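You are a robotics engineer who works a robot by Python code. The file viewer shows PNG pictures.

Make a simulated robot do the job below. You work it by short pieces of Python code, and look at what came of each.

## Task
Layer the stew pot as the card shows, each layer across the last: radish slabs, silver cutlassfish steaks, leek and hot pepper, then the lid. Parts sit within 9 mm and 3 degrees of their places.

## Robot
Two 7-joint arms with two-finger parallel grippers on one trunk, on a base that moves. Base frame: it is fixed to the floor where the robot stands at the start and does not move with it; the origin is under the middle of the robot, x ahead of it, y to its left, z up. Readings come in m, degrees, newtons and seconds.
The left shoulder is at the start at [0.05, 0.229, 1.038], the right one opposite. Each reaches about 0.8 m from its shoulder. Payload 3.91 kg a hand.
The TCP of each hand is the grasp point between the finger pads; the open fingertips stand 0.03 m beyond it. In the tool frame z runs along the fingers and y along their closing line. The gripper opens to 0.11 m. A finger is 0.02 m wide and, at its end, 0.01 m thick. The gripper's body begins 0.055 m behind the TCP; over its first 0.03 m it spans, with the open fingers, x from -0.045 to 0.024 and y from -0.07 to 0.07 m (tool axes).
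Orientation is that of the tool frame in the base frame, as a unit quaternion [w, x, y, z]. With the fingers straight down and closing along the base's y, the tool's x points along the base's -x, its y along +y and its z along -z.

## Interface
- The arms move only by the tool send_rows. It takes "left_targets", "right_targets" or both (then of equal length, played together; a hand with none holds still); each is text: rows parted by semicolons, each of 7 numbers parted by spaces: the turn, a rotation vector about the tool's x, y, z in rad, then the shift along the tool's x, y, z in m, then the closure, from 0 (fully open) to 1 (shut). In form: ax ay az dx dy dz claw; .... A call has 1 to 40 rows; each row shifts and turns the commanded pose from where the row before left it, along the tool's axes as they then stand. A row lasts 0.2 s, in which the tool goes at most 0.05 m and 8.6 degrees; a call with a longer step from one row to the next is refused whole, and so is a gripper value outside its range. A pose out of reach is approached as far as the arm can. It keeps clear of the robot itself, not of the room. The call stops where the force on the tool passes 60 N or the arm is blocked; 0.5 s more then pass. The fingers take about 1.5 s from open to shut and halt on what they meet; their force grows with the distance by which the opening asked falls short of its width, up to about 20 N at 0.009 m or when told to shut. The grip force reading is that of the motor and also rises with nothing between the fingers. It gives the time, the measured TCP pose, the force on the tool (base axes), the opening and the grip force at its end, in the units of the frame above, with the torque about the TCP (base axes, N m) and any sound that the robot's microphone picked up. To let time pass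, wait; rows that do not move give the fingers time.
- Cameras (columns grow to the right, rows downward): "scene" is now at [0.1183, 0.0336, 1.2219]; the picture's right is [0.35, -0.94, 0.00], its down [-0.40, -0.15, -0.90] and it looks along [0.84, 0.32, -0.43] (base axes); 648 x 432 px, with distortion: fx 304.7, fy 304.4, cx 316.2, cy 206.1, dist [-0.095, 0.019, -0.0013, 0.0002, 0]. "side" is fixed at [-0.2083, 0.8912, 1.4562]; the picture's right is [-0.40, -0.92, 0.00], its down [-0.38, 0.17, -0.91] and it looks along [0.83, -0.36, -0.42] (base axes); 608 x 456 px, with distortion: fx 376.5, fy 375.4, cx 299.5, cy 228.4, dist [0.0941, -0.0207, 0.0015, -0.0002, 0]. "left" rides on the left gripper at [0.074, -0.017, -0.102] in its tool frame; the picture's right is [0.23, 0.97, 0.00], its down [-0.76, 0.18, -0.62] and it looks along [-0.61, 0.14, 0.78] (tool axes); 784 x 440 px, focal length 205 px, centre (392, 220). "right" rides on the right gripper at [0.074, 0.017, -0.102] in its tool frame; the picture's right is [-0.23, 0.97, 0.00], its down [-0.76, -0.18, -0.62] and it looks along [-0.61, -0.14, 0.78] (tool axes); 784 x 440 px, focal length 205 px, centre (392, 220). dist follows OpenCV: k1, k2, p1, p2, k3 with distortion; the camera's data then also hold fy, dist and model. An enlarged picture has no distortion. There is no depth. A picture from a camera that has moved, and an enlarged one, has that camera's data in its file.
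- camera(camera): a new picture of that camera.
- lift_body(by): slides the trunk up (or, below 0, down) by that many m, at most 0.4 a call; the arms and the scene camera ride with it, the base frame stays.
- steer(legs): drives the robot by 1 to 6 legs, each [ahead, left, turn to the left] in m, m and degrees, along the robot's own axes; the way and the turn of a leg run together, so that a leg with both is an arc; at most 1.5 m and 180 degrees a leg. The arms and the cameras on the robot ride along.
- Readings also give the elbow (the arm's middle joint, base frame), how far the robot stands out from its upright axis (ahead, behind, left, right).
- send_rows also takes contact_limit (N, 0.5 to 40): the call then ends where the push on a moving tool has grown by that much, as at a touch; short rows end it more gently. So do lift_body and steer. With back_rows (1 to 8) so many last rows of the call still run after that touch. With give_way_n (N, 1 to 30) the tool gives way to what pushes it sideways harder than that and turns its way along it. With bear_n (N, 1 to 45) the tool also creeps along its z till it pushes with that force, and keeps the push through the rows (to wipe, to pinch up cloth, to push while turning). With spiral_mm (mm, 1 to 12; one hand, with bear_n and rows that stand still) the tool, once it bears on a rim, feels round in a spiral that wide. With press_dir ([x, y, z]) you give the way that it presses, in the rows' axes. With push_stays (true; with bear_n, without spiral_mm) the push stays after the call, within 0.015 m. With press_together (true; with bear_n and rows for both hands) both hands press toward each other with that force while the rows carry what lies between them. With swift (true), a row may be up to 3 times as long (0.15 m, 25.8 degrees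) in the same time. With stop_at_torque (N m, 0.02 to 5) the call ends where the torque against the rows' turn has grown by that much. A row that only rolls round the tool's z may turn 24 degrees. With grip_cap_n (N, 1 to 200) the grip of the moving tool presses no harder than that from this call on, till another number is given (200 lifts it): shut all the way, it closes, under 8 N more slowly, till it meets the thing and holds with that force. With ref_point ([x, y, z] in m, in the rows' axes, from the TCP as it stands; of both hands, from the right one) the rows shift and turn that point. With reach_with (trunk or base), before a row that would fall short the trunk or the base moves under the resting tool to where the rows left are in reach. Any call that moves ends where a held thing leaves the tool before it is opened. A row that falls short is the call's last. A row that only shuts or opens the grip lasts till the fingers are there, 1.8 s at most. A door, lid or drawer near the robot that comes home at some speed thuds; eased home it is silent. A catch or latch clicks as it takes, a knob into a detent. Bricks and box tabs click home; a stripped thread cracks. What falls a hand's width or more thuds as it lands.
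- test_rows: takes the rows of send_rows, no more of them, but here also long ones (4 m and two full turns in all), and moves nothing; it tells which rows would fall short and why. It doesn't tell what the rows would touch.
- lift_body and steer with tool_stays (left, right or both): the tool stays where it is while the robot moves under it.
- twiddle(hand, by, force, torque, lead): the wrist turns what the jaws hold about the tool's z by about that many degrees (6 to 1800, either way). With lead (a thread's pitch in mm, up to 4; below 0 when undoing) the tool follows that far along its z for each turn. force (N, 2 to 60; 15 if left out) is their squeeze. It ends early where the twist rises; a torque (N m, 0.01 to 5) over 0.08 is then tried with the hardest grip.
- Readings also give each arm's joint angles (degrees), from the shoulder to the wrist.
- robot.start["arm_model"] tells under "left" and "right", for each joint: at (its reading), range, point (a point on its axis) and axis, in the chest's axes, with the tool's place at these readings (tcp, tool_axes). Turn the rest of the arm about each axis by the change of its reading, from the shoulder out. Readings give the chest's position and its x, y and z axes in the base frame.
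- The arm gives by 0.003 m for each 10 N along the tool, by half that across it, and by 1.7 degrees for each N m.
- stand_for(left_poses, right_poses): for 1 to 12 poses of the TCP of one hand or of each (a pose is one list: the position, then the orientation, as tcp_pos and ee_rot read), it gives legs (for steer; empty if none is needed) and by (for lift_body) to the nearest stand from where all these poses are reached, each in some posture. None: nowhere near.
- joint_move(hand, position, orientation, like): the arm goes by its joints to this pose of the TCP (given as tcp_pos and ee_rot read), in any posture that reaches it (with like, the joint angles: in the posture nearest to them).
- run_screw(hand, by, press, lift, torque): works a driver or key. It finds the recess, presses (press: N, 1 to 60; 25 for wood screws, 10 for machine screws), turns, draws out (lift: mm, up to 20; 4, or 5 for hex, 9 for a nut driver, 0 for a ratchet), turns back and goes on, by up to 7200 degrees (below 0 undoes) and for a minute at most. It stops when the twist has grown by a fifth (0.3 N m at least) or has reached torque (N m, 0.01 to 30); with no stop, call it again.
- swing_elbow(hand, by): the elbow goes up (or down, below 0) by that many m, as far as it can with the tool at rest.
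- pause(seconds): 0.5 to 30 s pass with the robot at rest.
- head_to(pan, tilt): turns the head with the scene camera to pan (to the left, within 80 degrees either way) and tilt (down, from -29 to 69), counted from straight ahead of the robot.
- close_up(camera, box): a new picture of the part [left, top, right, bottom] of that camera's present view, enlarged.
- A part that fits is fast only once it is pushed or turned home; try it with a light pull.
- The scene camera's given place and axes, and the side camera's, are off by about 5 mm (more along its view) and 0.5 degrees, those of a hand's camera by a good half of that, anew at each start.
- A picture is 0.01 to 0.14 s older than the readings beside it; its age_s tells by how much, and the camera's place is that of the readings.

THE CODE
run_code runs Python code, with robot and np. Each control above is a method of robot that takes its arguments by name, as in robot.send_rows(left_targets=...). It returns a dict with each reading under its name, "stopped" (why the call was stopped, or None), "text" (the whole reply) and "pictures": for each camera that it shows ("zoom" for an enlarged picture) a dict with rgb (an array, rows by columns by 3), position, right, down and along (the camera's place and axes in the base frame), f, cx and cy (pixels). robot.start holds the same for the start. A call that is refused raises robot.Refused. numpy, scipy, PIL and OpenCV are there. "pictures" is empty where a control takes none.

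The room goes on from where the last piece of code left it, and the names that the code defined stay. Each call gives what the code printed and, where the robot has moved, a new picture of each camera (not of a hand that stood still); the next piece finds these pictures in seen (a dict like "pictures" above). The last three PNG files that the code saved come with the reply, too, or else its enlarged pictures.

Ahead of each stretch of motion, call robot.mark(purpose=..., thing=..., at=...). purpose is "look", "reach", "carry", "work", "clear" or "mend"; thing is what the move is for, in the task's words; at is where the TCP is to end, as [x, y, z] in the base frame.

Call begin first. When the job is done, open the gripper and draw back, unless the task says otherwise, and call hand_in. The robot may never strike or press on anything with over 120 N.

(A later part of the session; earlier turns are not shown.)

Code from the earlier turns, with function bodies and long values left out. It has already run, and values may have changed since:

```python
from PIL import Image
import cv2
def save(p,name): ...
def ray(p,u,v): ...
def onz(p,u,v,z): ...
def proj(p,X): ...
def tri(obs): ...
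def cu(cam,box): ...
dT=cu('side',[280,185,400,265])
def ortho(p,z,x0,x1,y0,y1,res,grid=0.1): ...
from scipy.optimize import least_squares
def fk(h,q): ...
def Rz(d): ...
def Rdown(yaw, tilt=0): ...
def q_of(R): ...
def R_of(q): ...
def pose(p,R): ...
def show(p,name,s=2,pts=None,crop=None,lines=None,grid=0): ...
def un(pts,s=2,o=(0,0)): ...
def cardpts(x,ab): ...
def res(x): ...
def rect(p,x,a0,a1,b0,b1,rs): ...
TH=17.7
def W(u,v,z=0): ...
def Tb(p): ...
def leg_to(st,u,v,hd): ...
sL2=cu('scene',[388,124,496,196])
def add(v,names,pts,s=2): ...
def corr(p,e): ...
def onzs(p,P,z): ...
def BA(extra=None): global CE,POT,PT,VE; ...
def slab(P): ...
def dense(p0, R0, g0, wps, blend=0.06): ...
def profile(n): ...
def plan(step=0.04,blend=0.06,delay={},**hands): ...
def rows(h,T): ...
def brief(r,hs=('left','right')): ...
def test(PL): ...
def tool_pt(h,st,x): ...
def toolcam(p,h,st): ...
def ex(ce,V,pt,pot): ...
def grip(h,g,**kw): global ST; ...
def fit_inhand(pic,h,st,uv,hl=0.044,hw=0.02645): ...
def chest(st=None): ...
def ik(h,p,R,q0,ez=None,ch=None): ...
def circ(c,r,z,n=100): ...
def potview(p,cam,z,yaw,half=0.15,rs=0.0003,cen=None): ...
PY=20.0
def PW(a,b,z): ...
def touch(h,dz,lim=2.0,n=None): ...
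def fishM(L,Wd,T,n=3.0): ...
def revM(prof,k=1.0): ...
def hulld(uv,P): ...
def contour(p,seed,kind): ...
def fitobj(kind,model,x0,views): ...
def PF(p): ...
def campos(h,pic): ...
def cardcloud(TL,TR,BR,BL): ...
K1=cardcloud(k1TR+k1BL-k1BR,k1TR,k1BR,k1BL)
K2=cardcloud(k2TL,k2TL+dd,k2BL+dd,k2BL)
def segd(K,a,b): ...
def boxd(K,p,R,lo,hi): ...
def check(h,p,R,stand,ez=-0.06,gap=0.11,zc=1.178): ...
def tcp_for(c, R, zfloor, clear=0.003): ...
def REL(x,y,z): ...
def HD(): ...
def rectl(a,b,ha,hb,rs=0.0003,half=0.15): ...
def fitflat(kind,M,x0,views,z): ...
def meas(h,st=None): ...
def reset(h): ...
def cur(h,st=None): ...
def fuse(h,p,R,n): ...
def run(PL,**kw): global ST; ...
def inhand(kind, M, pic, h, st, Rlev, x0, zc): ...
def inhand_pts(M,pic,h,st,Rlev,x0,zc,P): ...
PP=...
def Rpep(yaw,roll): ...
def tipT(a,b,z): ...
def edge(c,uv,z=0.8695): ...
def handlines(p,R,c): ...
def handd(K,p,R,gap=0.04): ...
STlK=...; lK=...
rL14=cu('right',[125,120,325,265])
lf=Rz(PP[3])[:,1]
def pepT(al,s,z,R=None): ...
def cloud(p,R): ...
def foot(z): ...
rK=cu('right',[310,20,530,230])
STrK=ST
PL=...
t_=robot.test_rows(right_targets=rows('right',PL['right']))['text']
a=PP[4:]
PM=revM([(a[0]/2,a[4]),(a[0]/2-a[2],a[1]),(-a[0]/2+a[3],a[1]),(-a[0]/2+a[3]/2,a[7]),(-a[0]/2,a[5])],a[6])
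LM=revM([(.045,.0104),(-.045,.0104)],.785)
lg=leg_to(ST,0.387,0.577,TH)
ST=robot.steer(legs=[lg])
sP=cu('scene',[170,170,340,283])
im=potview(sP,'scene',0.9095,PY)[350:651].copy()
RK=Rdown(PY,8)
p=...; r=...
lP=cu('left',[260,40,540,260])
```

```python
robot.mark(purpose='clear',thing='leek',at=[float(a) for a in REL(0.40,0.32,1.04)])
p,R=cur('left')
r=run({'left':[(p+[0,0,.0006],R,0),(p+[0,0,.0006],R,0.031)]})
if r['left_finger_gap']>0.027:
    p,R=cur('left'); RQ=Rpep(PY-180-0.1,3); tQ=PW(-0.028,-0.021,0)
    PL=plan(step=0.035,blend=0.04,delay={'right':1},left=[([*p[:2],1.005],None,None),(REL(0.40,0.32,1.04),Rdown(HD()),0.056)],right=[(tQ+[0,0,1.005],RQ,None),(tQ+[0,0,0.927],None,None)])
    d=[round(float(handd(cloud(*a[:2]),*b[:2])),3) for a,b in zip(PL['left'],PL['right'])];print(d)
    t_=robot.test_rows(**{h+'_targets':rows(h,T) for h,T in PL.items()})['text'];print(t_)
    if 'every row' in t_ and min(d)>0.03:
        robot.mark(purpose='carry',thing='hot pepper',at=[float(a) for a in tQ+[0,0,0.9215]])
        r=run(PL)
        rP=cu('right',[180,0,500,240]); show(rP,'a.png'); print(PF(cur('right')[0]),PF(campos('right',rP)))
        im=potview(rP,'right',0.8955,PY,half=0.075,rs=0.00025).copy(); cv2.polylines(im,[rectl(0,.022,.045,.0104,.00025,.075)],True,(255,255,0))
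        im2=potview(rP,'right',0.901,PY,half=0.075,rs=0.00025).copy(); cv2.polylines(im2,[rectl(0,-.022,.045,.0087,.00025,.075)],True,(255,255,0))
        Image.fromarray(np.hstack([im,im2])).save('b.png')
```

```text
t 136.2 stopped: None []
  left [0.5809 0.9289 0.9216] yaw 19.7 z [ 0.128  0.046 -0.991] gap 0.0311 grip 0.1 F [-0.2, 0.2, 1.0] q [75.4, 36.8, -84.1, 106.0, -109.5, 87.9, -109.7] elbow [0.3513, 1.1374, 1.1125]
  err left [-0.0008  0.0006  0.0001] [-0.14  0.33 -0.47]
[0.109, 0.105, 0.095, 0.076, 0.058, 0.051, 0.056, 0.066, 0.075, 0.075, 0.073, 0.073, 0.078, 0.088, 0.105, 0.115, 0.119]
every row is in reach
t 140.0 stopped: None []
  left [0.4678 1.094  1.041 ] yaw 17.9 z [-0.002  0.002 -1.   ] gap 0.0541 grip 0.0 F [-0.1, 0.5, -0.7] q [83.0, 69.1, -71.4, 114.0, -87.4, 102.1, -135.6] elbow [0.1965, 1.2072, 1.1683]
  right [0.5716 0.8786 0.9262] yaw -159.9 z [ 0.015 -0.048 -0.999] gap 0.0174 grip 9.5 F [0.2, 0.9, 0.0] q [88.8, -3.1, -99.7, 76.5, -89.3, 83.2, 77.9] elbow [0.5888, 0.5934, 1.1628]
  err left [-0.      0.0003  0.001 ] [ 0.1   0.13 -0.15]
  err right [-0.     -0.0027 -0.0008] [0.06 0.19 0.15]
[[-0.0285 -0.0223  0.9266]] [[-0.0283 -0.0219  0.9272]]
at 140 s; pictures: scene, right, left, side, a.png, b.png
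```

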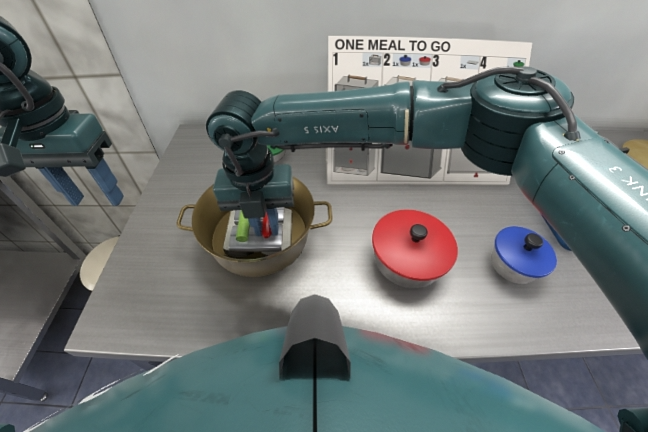

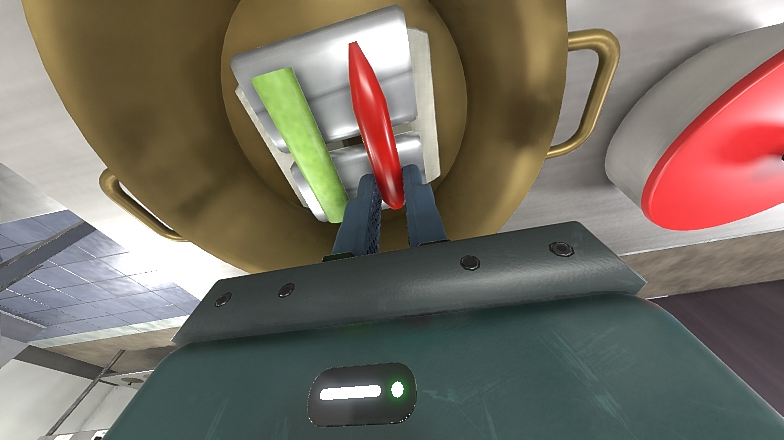

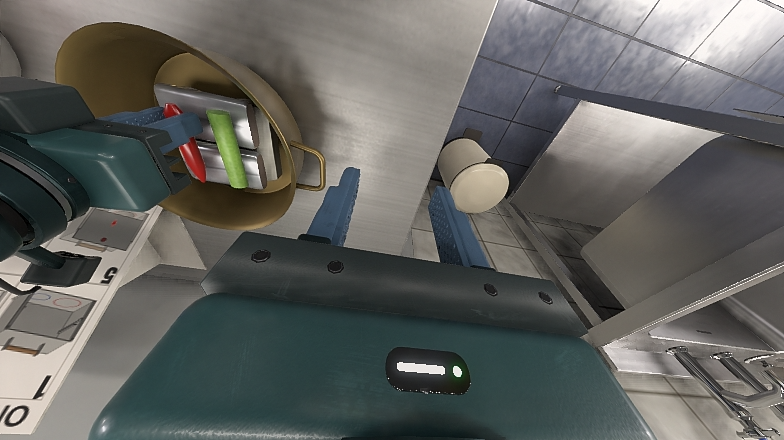

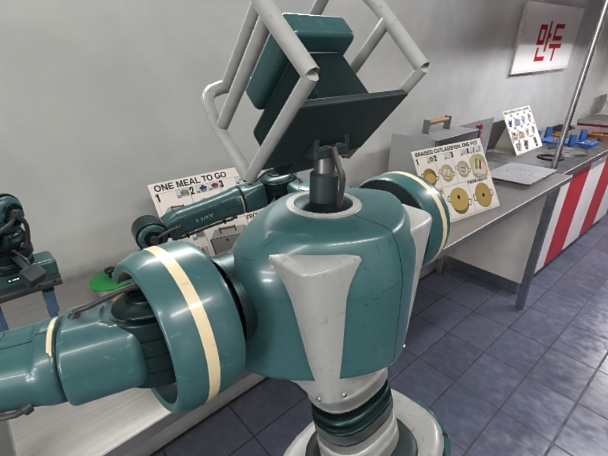

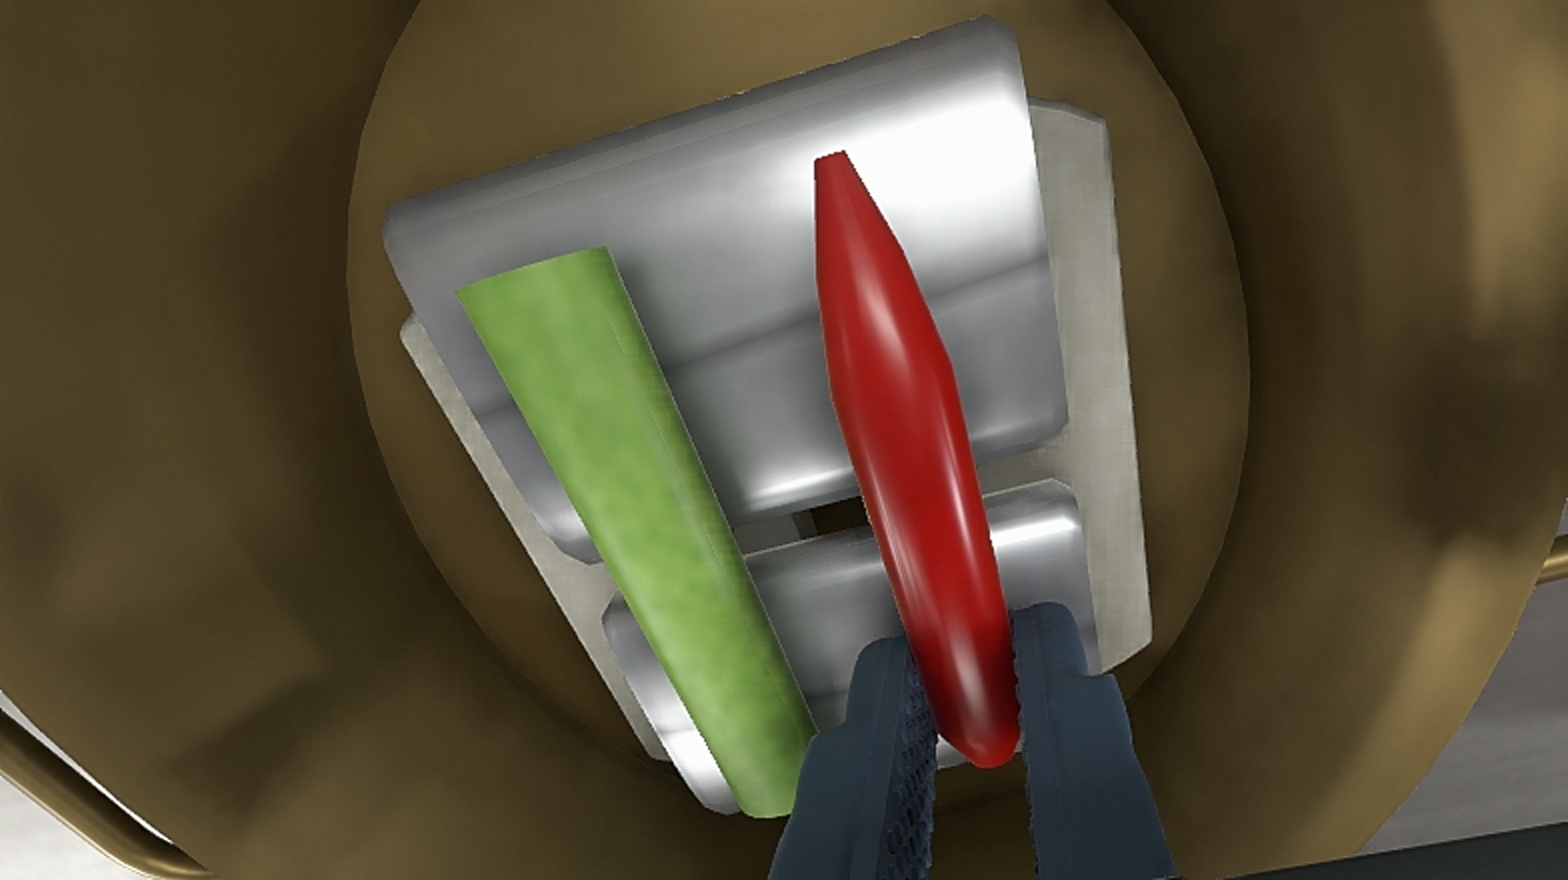

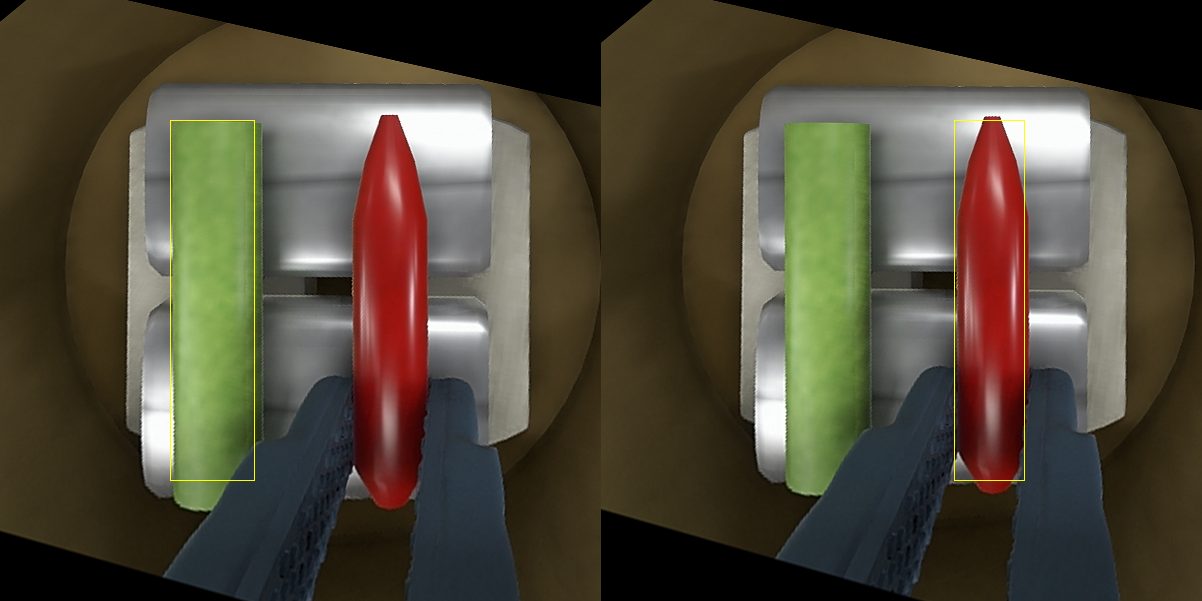

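```python
T=[(np.r_[tQ[:2],z],RQ,0) for z in(0.9252,0.9238,0.9226,0.9218)]
r=run({'right':T})
p,R=cur('right'); up=0.0012 if r['right_contact_force'][2]>1.2 else 0
robot.mark(purpose='clear',thing='hot pepper',at=[float(a) for a in REL(0.31,-0.22,1.05)])
if up: r=run({'right':[(p+[0,0,up],R,0)]})
r=grip('right',0.026)
if r['right_finger_gap']>0.023:
    p,R=cur('right')
    PL=plan(step=0.04,blend=0.04,right=[([*p[:2],0.95],None,None),([*p[:2],1.01],None,None),(REL(0.31,-0.22,1.05),Rdown(HD()-100),0.06)])
    t_=robot.test_rows(right_targets=rows('right',PL['right']))['text'];print(t_)
    if 'every row' in t_: r=run(PL)
sP=cu('scene',[172,170,342,283]); show(sP,'a.png')
sQ=cu('scene',[204,188,312,260]); lQ=cu('left',[130,70,300,200])
ims=[]
for p_,cam in[(sQ,'scene'),(lQ,'left')]:
    im=potview(p_,cam,0.8955,PY,half=0.075,rs=0.00025).copy(); cv2.polylines(im,[rectl(0,.022,.045,.0104,.00025,.075),rectl(0,-.022,.045,.0087,.00025,.075)],True,(255,255,0)); ims.append(im)
Image.fromarray(np.hstack(ims)).save('b.png')
```

```text
t 141.0 stopped: None []
  right [0.5728 0.8815 0.9223] yaw -160.5 z [ 0.016 -0.048 -0.999] gap 0.0174 grip 10.0 F [-0.8, -0.1, 0.2] q [88.4, -3.2, -100.0, 76.1, -89.6, 82.8, 78.2] elbow [0.5881, 0.5947, 1.164]
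  err right [0.0012 0.0002 0.0005] [ 0.08  0.06 -0.43]
t 141.6 stopped: None []
  right [0.5728 0.8816 0.9223] yaw -160.5 z [ 0.016 -0.048 -0.999] gap 0.0264 grip 0.0 F [-0.7, -0.3, -0.1] q [88.4, -3.2, -100.0, 76.1, -89.7, 82.8, 78.2] elbow [0.5879, 0.5941, 1.1599]
every row is in reach
t 145.5 stopped: None []
  right [0.5508 0.5516 1.0516] yaw -82.0 z [ 0.005  0.006 -1.   ] gap 0.0594 grip 0.1 F [-0.8, 0.6, 0.6] q [100.4, 64.3, -85.7, 135.9, -77.3, 96.0, -7.4] elbow [0.5333, 0.2531, 1.2036]
  err right [-0.0004 -0.0011  0.0016] [ 0.35 -0.3  -0.07]
at 145 s; pictures: scene, right, side, a.png, b.png
```

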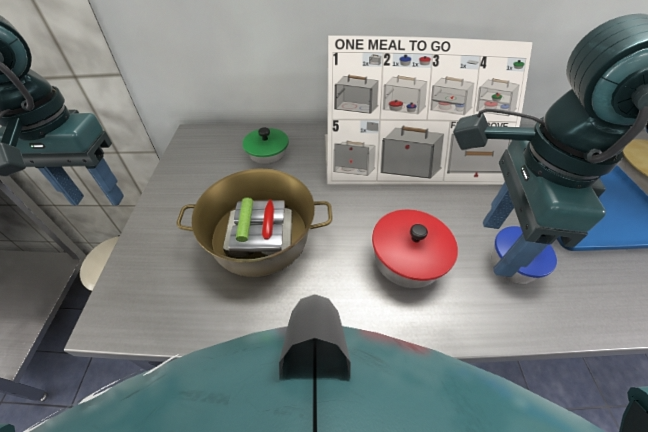

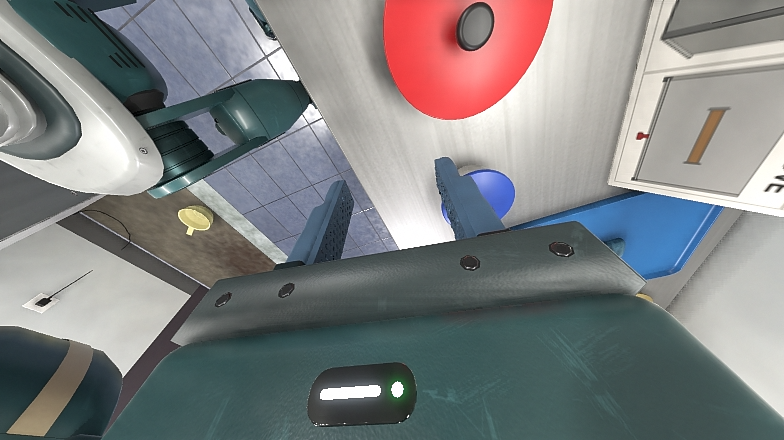

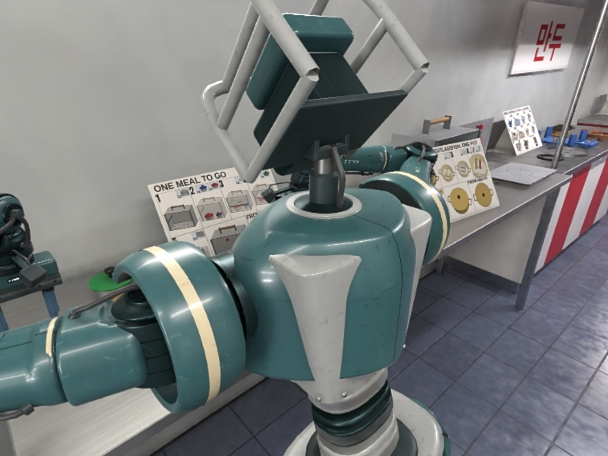

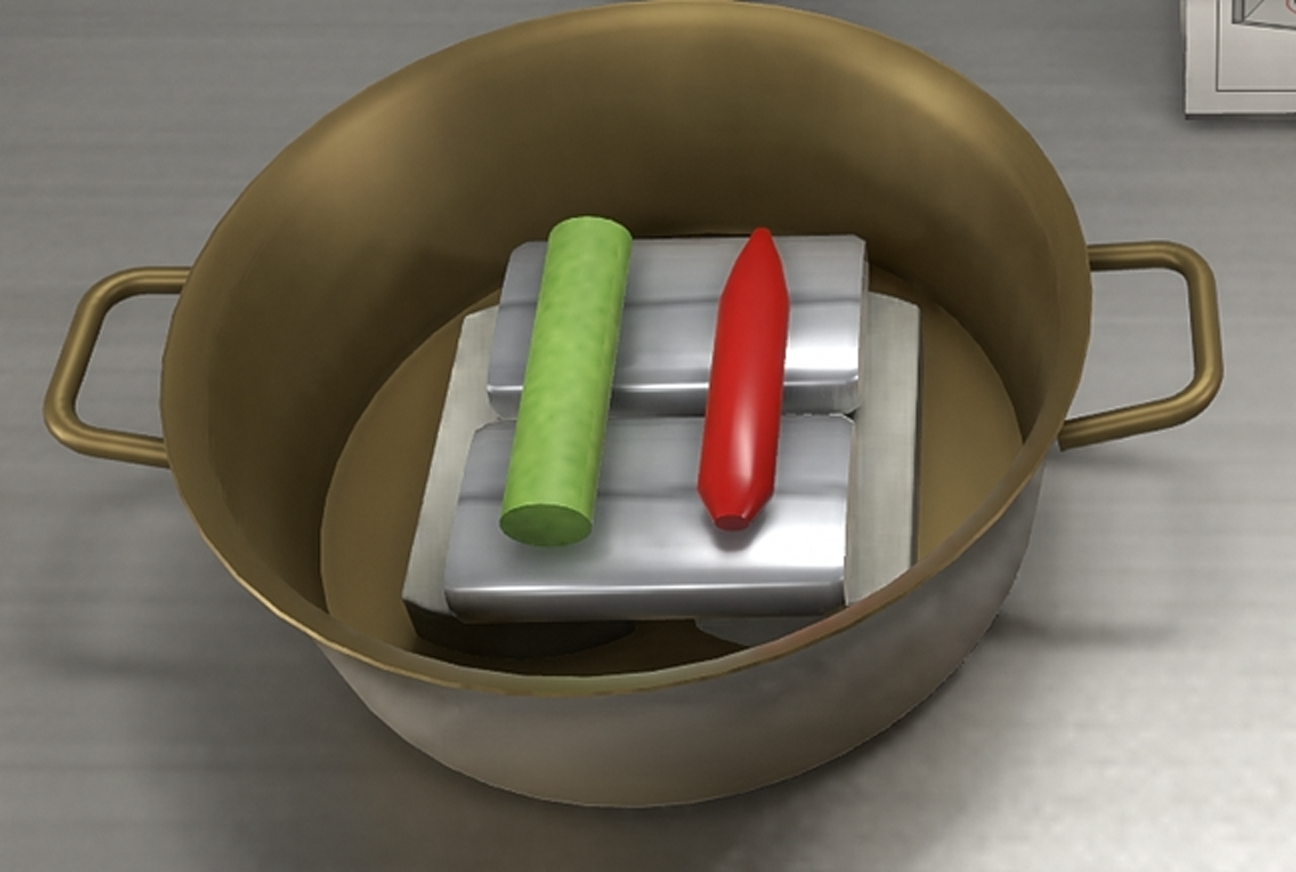

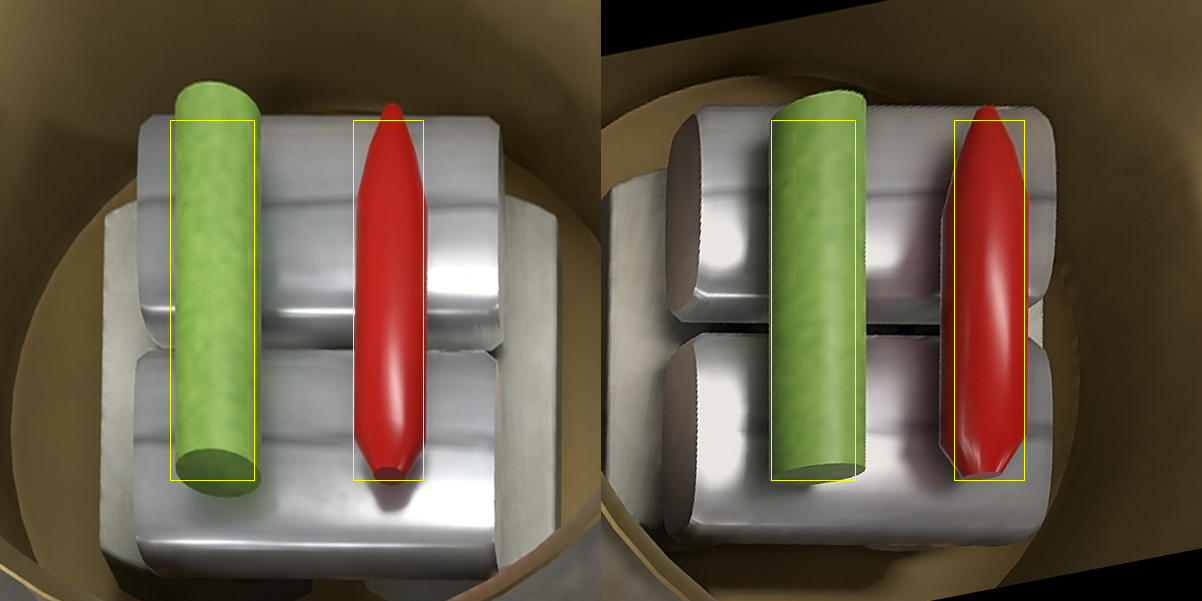

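```python
LR=[(corr(sL2,CE['scene']),un([(107,365),(150,255),(300,165),(500,137),(750,175),(950,265),(1100,390),(1167,545),(950,773),(760,789),(550,762),(200,565),(130,470)])),
    (corr(rL14,CE['right']),np.array([(134,150),(165,78),(300,35),(450,73),(570,153),(644,290),(610,375),(490,413),(330,378),(200,285)],float)),
    (corr(dT,CE['side']),un([(636,200),(690,153),(820,127),(1000,143),(1100,183),(1137,228),(1060,285),(920,302),(760,283),(660,237)]))]
s=least_squares(lambda x:np.concatenate([np.hypot(*(onzs(c,P,x[2])[:,:2]-x[:2]).T)-x[3] for c,P in LR]),[1.1,0,.865,.108]);LID=s.x;print(LID,s.fun.std(),Tb(LID[:3]))
kt=tri([(LR[0][0],*un([(675,278)])[0]),(LR[1][0],372,313),(LR[2][0],*un([(889,124)])[0])]);kb=tri([(LR[0][0],*un([(639,390)])[0]),(LR[1][0],402,278),(LR[2][0],*un([(885,185)])[0])]);print(kt,kb)
print('knob width',np.linalg.norm(np.diff(onzs(LR[2][0],un([(855,137),(925,137)]),kt[0][2]-.006),axis=0)))
print('box corner',Tb(onz(corr(dT,CE['side']),533,26,0.851)),Tb(onz(corr(dT,CE['side']),607,48,0.851)),'card foot',Tb(onz(corr(dT,CE['side']),583,166,0.853)))
RLD=Rdown(TH-18); gLD=np.r_[LID[:2],kb[0][2]+0.005+0.03]
for stand in[(0.42,-0.30,-18),(0.425,-0.28,-18),(0.42,-0.33,-15)]:
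    check('left',gLD,RLD,stand,gap=.056)
    lg=leg_to(ST,stand[0],stand[1],TH+stand[2]); c0,C0=chest(); out=[]
    for s_ in np.linspace(0.001,1,15):
        th=np.radians(lg[2])*s_; V=np.array([[np.sin(th),-(1-np.cos(th))],[1-np.cos(th),np.sin(th)]])/th
        c1=c0+C0@np.r_[V@np.array(lg[:2])*s_,0]; Q=Rz(lg[2]*s_)
        out.append([Tb(c1)[0]]+[handd(np.r_[K1,K2],c1+Q@(cur(h)[0]-c0),Q@cur(h)[1],.06) for h in('left','right')]+[np.linalg.norm(np.r_[K1,K2]-(c1+Q@(ST['right_elbow']-c0)),axis=1).min()-.065])
    out=np.array(out);print(stand,'max u',out[:,0].max().round(3),'min clear',out[:,1:].min(0))
```

```text
[ 1.1203 -0.0147  0.8562  0.1084] 0.0014580287109451193 [ 1.0628 -0.3546  0.8562]
(array([ 1.119 , -0.0123,  0.8967]), [0.0004, 0.0004, 0.0006]) (array([ 1.1194, -0.014 ,  0.8685]), [0.0005, 0.0014, 0.001])
knob width 0.030357877080158115
box corner [ 1.1516 -0.602   0.851 ] [ 1.0645 -0.6017  0.851 ] card foot [ 0.9011 -0.3371  0.853 ]
left q [  79.   10.  -80.   38. -103.   86. -153.] err 0.0000 reach 0.590 clear elbow 0.122 fore 0.073 hand 0.108
(0.42, -0.3, -18) max u 0.44 min clear [0.1269 0.0668 0.2442]
left q [  79.    7.  -80.   34. -104.   86. -153.] err 0.0000 reach 0.595 clear elbow 0.123 fore 0.074 hand 0.108
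(0.425, -0.28, -18) max u 0.442 min clear [0.1237 0.0657 0.2439]
left q [  79.   10.  -80.   38. -103.   86. -155.] err 0.0000 reach 0.590 clear elbow 0.114 fore 0.067 hand 0.108
(0.42, -0.33, -15) max u 0.435 min clear [0.1391 0.0577 0.2349]
at 145 s; pictures: none, as the robot has not moved
```

```python
gLD=np.array([1.1194,-0.0132,0.9045])
robot.mark(purpose='reach',thing='lid',at=[float(a) for a in gLD])
lg=leg_to(ST,0.43,-0.33,TH-19);print(lg)
ST=robot.steer(legs=[lg]);brief(ST);print(Tb(ST['chest position']),HD()-TH); reset('left');reset('right')
RLD=Rdown(HD())
PL=plan(step=0.035,left=[(gLD+[0,0.0,0.09],RLD,0.056),(gLD+[0,0,0.036],None,None)])
t_=robot.test_rows(left_targets=rows('left',plan(step=0.035,left=[(gLD+[0,0.0,0.09],RLD,0.056),(gLD,None,None)])['left']))['text'];print(t_)
d=[round(float(handd(K2,a,b,.056)),3) for a,b,g in PL['left']];print(d)
if 'every row' in t_ and min(d)>0.03:
    r=run(PL)
    lL=cu('left',[300,60,520,220]); c=corr(lL,CE['left']); show(lL,'a.png',lines=[proj(c,circ(gLD,0.015,0.894))])
```

```text
[0.1956, -0.8906, -19.4]
t 153.6 stopped: None []
  left [0.9126 0.1271 1.039 ] yaw -3.6 z [ 0.     0.002 -1.   ] gap 0.0541 grip 0.1 F [0.4, -0.1, -0.8] q [83.1, 69.0, -71.4, 114.0, -87.4, 102.2, -135.5] elbow [0.7033, 0.333, 1.1666]
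  right [ 0.7918 -0.4073  1.051 ] yaw -103.4 z [ 0.006  0.002 -1.   ] gap 0.0594 grip 0.0 F [-0.3, -0.3, -0.6] q [100.4, 64.3, -85.7, 135.9, -77.3, 96.0, -7.3] elbow [0.6673, -0.6776, 1.2045]
[ 0.4208 -0.3119  1.1762] -21.0
every row is in reach
[0.128, 0.118, 0.102, 0.089, 0.085, 0.072, 0.06, 0.063, 0.076, 0.083, 0.087, 0.09]
t 156.3 stopped: None []
  left [ 1.1205 -0.0125  0.9404] yaw -3.6 z [ 0.     0.002 -1.   ] gap 0.0541 grip 0.1 F [0.5, -0.6, -0.1] q [80.8, 21.0, -79.1, 51.2, -101.5, 90.6, -151.0] elbow [0.8558, 0.1324, 1.1298]
  err left [ 0.0011  0.0007 -0.0001] [ 0.11 -0.   -0.25]
at 156 s; pictures: scene, right, left, side, a.png
```

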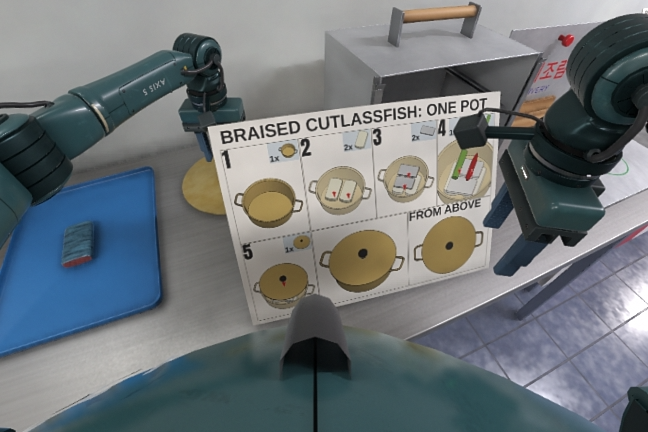

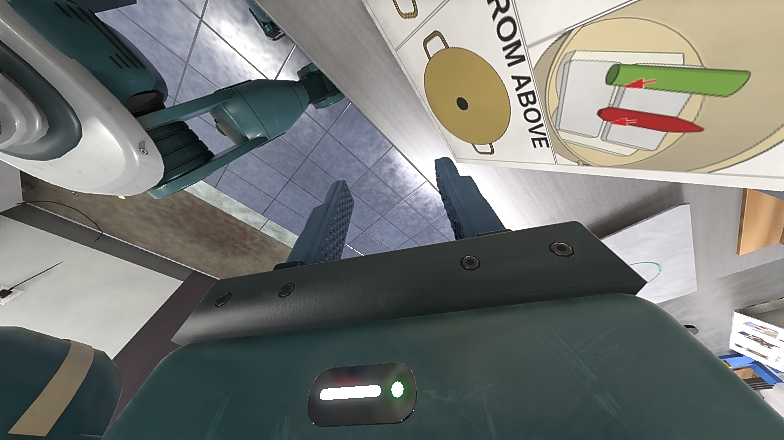

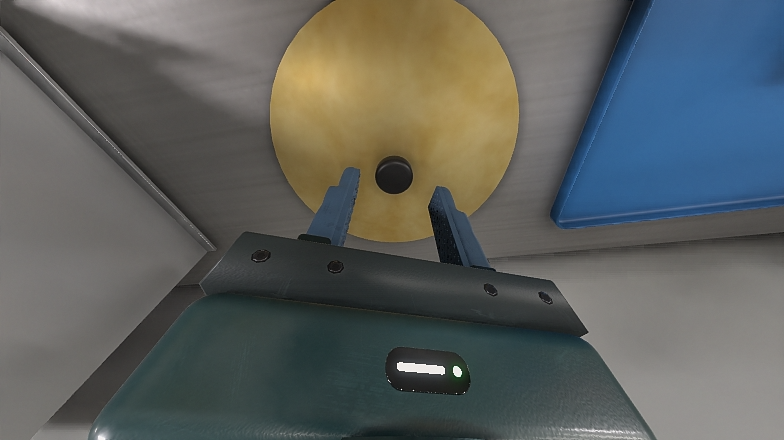

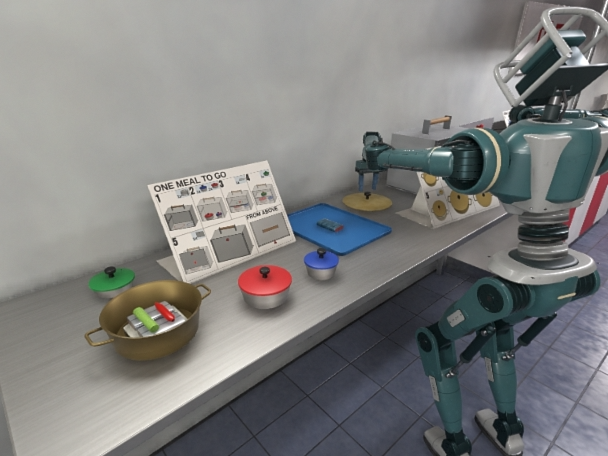

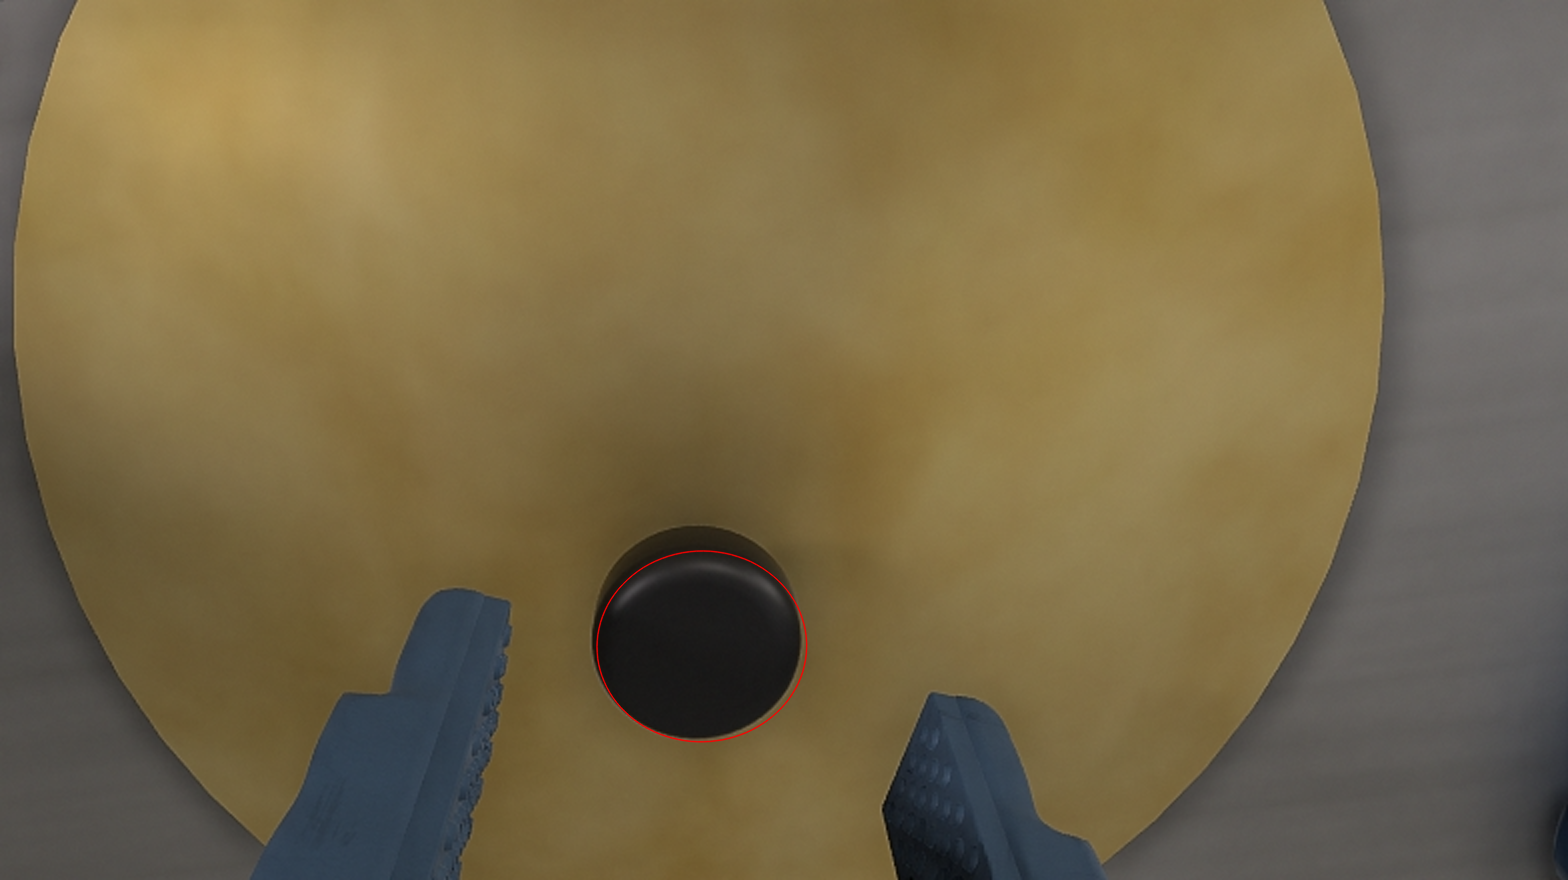

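```python
cA=cu('scene',[215,95,500,320]); show(cA,'b.png')
gLD=np.array([1.1188,-0.0137,0.9035])
r=run(plan(step=0.014,left=[(gLD,RLD,0.054)]))
if r['stopped'] is None and abs(r['left_contact_force'][2])<4:
    r=grip('left',0,grip_cap_n=200); lD=robot.camera(camera='left')['pictures']['left']; STlD=ST
    if 0.024<r['left_finger_gap']<0.033:
        robot.mark(purpose='carry',thing='lid',at=[float(a) for a in PW(0,0,0.972)])
        p,R=cur('left')
        PL=plan(step=0.028,blend=0.05,left=[(p+[0,0,0.06],None,None),(W(0.97,-0.21,1.03),None,None),(REL(0.385,0.31,1.05),None,None)])
        d=[round(float(handd(K2,a,b,.03)),3) for a,b,g in PL['left']];print(d)
        t_=robot.test_rows(left_targets=rows('left',PL['left']))['text'];print(t_)
        if 'every row' in t_ and min(d)>0.03:
            r=run(PL); lD2=robot.camera(camera='left')['pictures']['left']
            Image.fromarray(np.vstack([lD['rgb'][:280],lD2['rgb'][:280]])).save('a.png')
            dL=cu('side',[300,130,420,220]); show(dL,'c.png',1)
```

```text
t 157.5 stopped: None []
  left [ 1.1192 -0.012   0.903 ] yaw -3.0 z [ 0.002 -0.    -1.   ] gap 0.0541 grip 0.1 F [-0.1, -0.2, 1.0] q [77.7, 20.2, -80.1, 49.6, -102.5, 86.7, -151.2] elbow [0.8516, 0.1291, 1.1167]
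  err left [ 0.0004  0.0017 -0.0005] [-0.   -0.11  0.32]
t 158.2 stopped: None []
  left [ 1.119 -0.012  0.903] yaw -3.0 z [ 0.002 -0.    -1.   ] gap 0.0288 grip 20.1 F [-0.1, -0.5, -0.1] q [77.6, 20.3, -80.1, 49.6, -102.6, 86.7, -151.1] elbow [0.8526, 0.1278, 1.1164]
[0.104, 0.096, 0.084, 0.073, 0.065, 0.065, 0.074, 0.088, 0.097, 0.1, 0.106, 0.112, 0.118, 0.122, 0.124]
every row is in reach
t 161.6 stopped: None []
  left [0.8965 0.1166 1.0504] yaw -3.0 z [ 0.002 -0.    -1.   ] gap 0.0286 grip 19.6 F [-0.2, -0.4, -0.4] q [83.1, 69.3, -69.1, 117.7, -85.5, 103.9, -131.4] elbow [0.6989, 0.3296, 1.1669]
  err left [-0.001  -0.0019  0.0004] [-0.   -0.08  0.21]
at 162 s; pictures: scene, left, side, b.png, a.png, c.png
```

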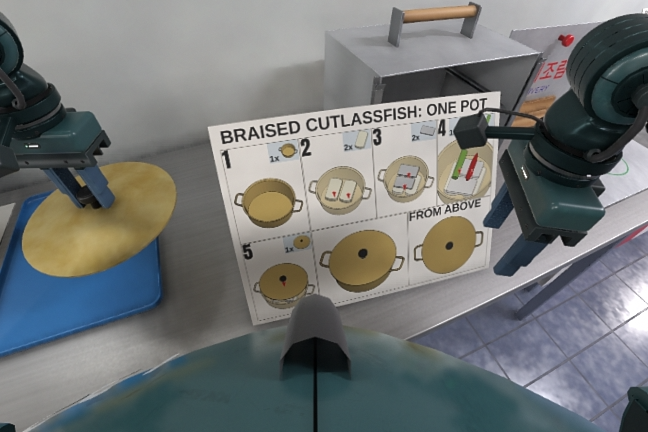

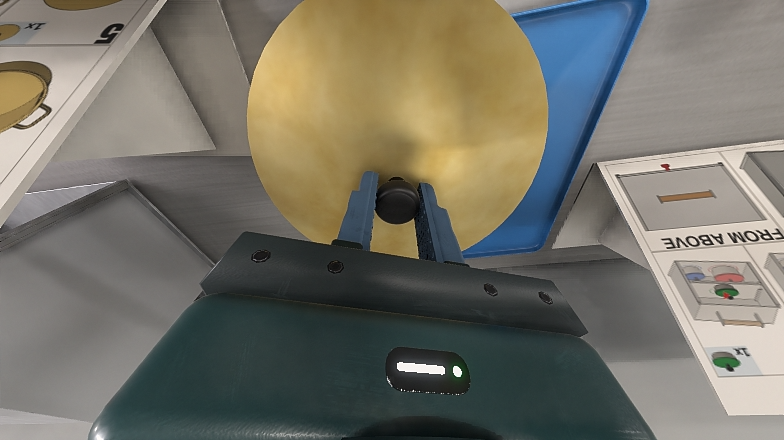

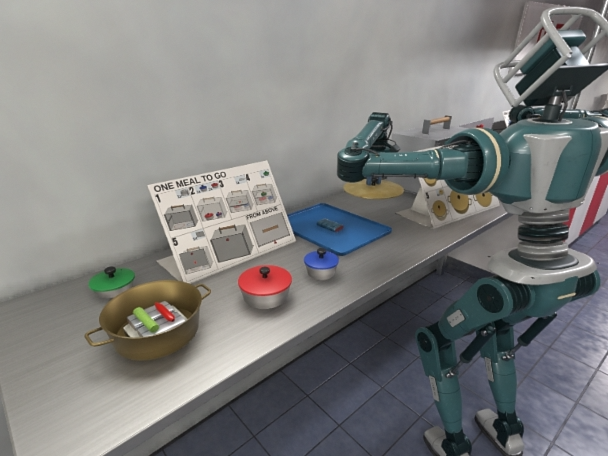

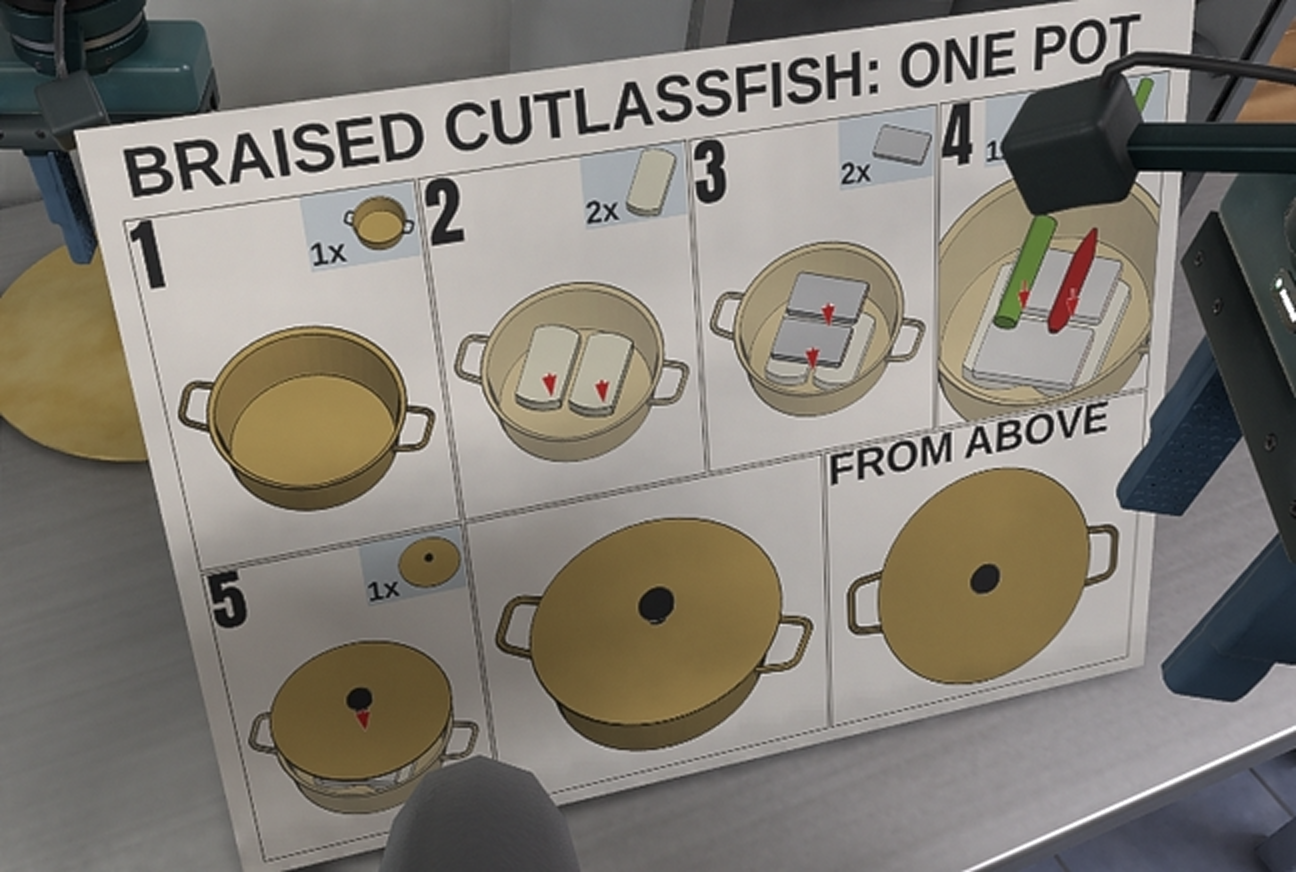

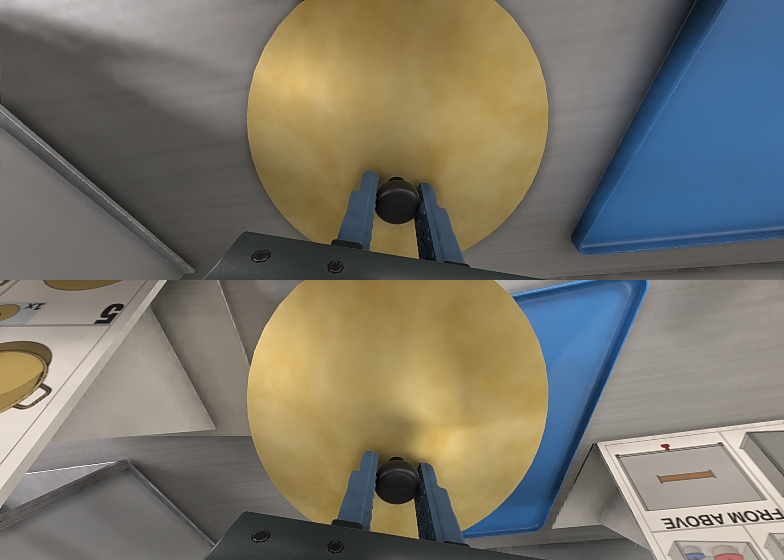

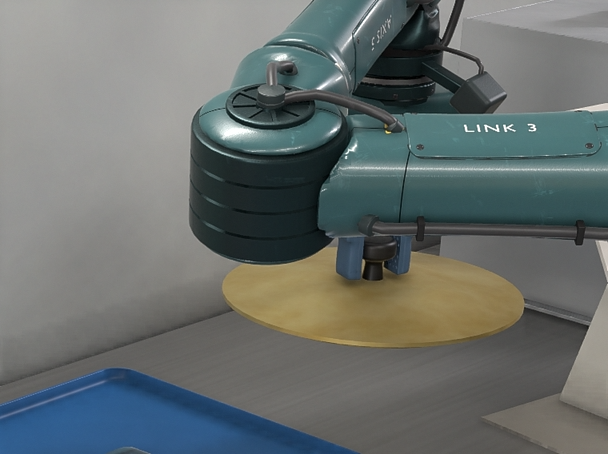

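```python
dv=Tb(np.r_[POT[:2],0]-np.r_[cur('left')[0][:2],0])+Tb(ST['chest position']);print(dv)
lg=leg_to(ST,dv[0],dv[1],HD());print(lg)
ST=robot.steer(legs=[lg]);brief(ST);print(Tb(ST['chest position']),HD()-TH); reset('left');reset('right')
print(PF(cur('left')[0]))
sM=cu('scene',[5,150,260,340]); show(sM,'a.png',lines=[proj(corr(sM,CE['scene']),circ(POT,POT[3],POT[2]))])
lM=cu('left',[180,0,620,250]); show(lM,'b.png')
```

```text
[0.3698 0.5362 1.1761]
[-0.3516, 0.7736, 0.0]
t 168.8 stopped: None []
  left [0.6034 0.9078 1.0507] yaw -3.7 z [ 0.002  0.002 -1.   ] gap 0.0286 grip 19.5 F [-0.3, -0.2, -1.2] q [83.0, 69.2, -69.1, 117.6, -85.6, 103.9, -131.4] elbow [0.4102, 1.1232, 1.1681]
  right [0.4911 0.3851 1.0504] yaw -104.1 z [ 0.006 -0.001 -1.   ] gap 0.0594 grip 0.0 F [0.0, 0.1, 0.5] q [100.4, 64.3, -85.7, 135.9, -77.3, 96.0, -7.3] elbow [0.3626, 0.115, 1.2047]
[0.3796 0.539  1.1743] -21.799999999999997
[[ 0.0109 -0.007   1.0507]]
at 169 s; pictures: scene, right, left, side, a.png, b.png
```

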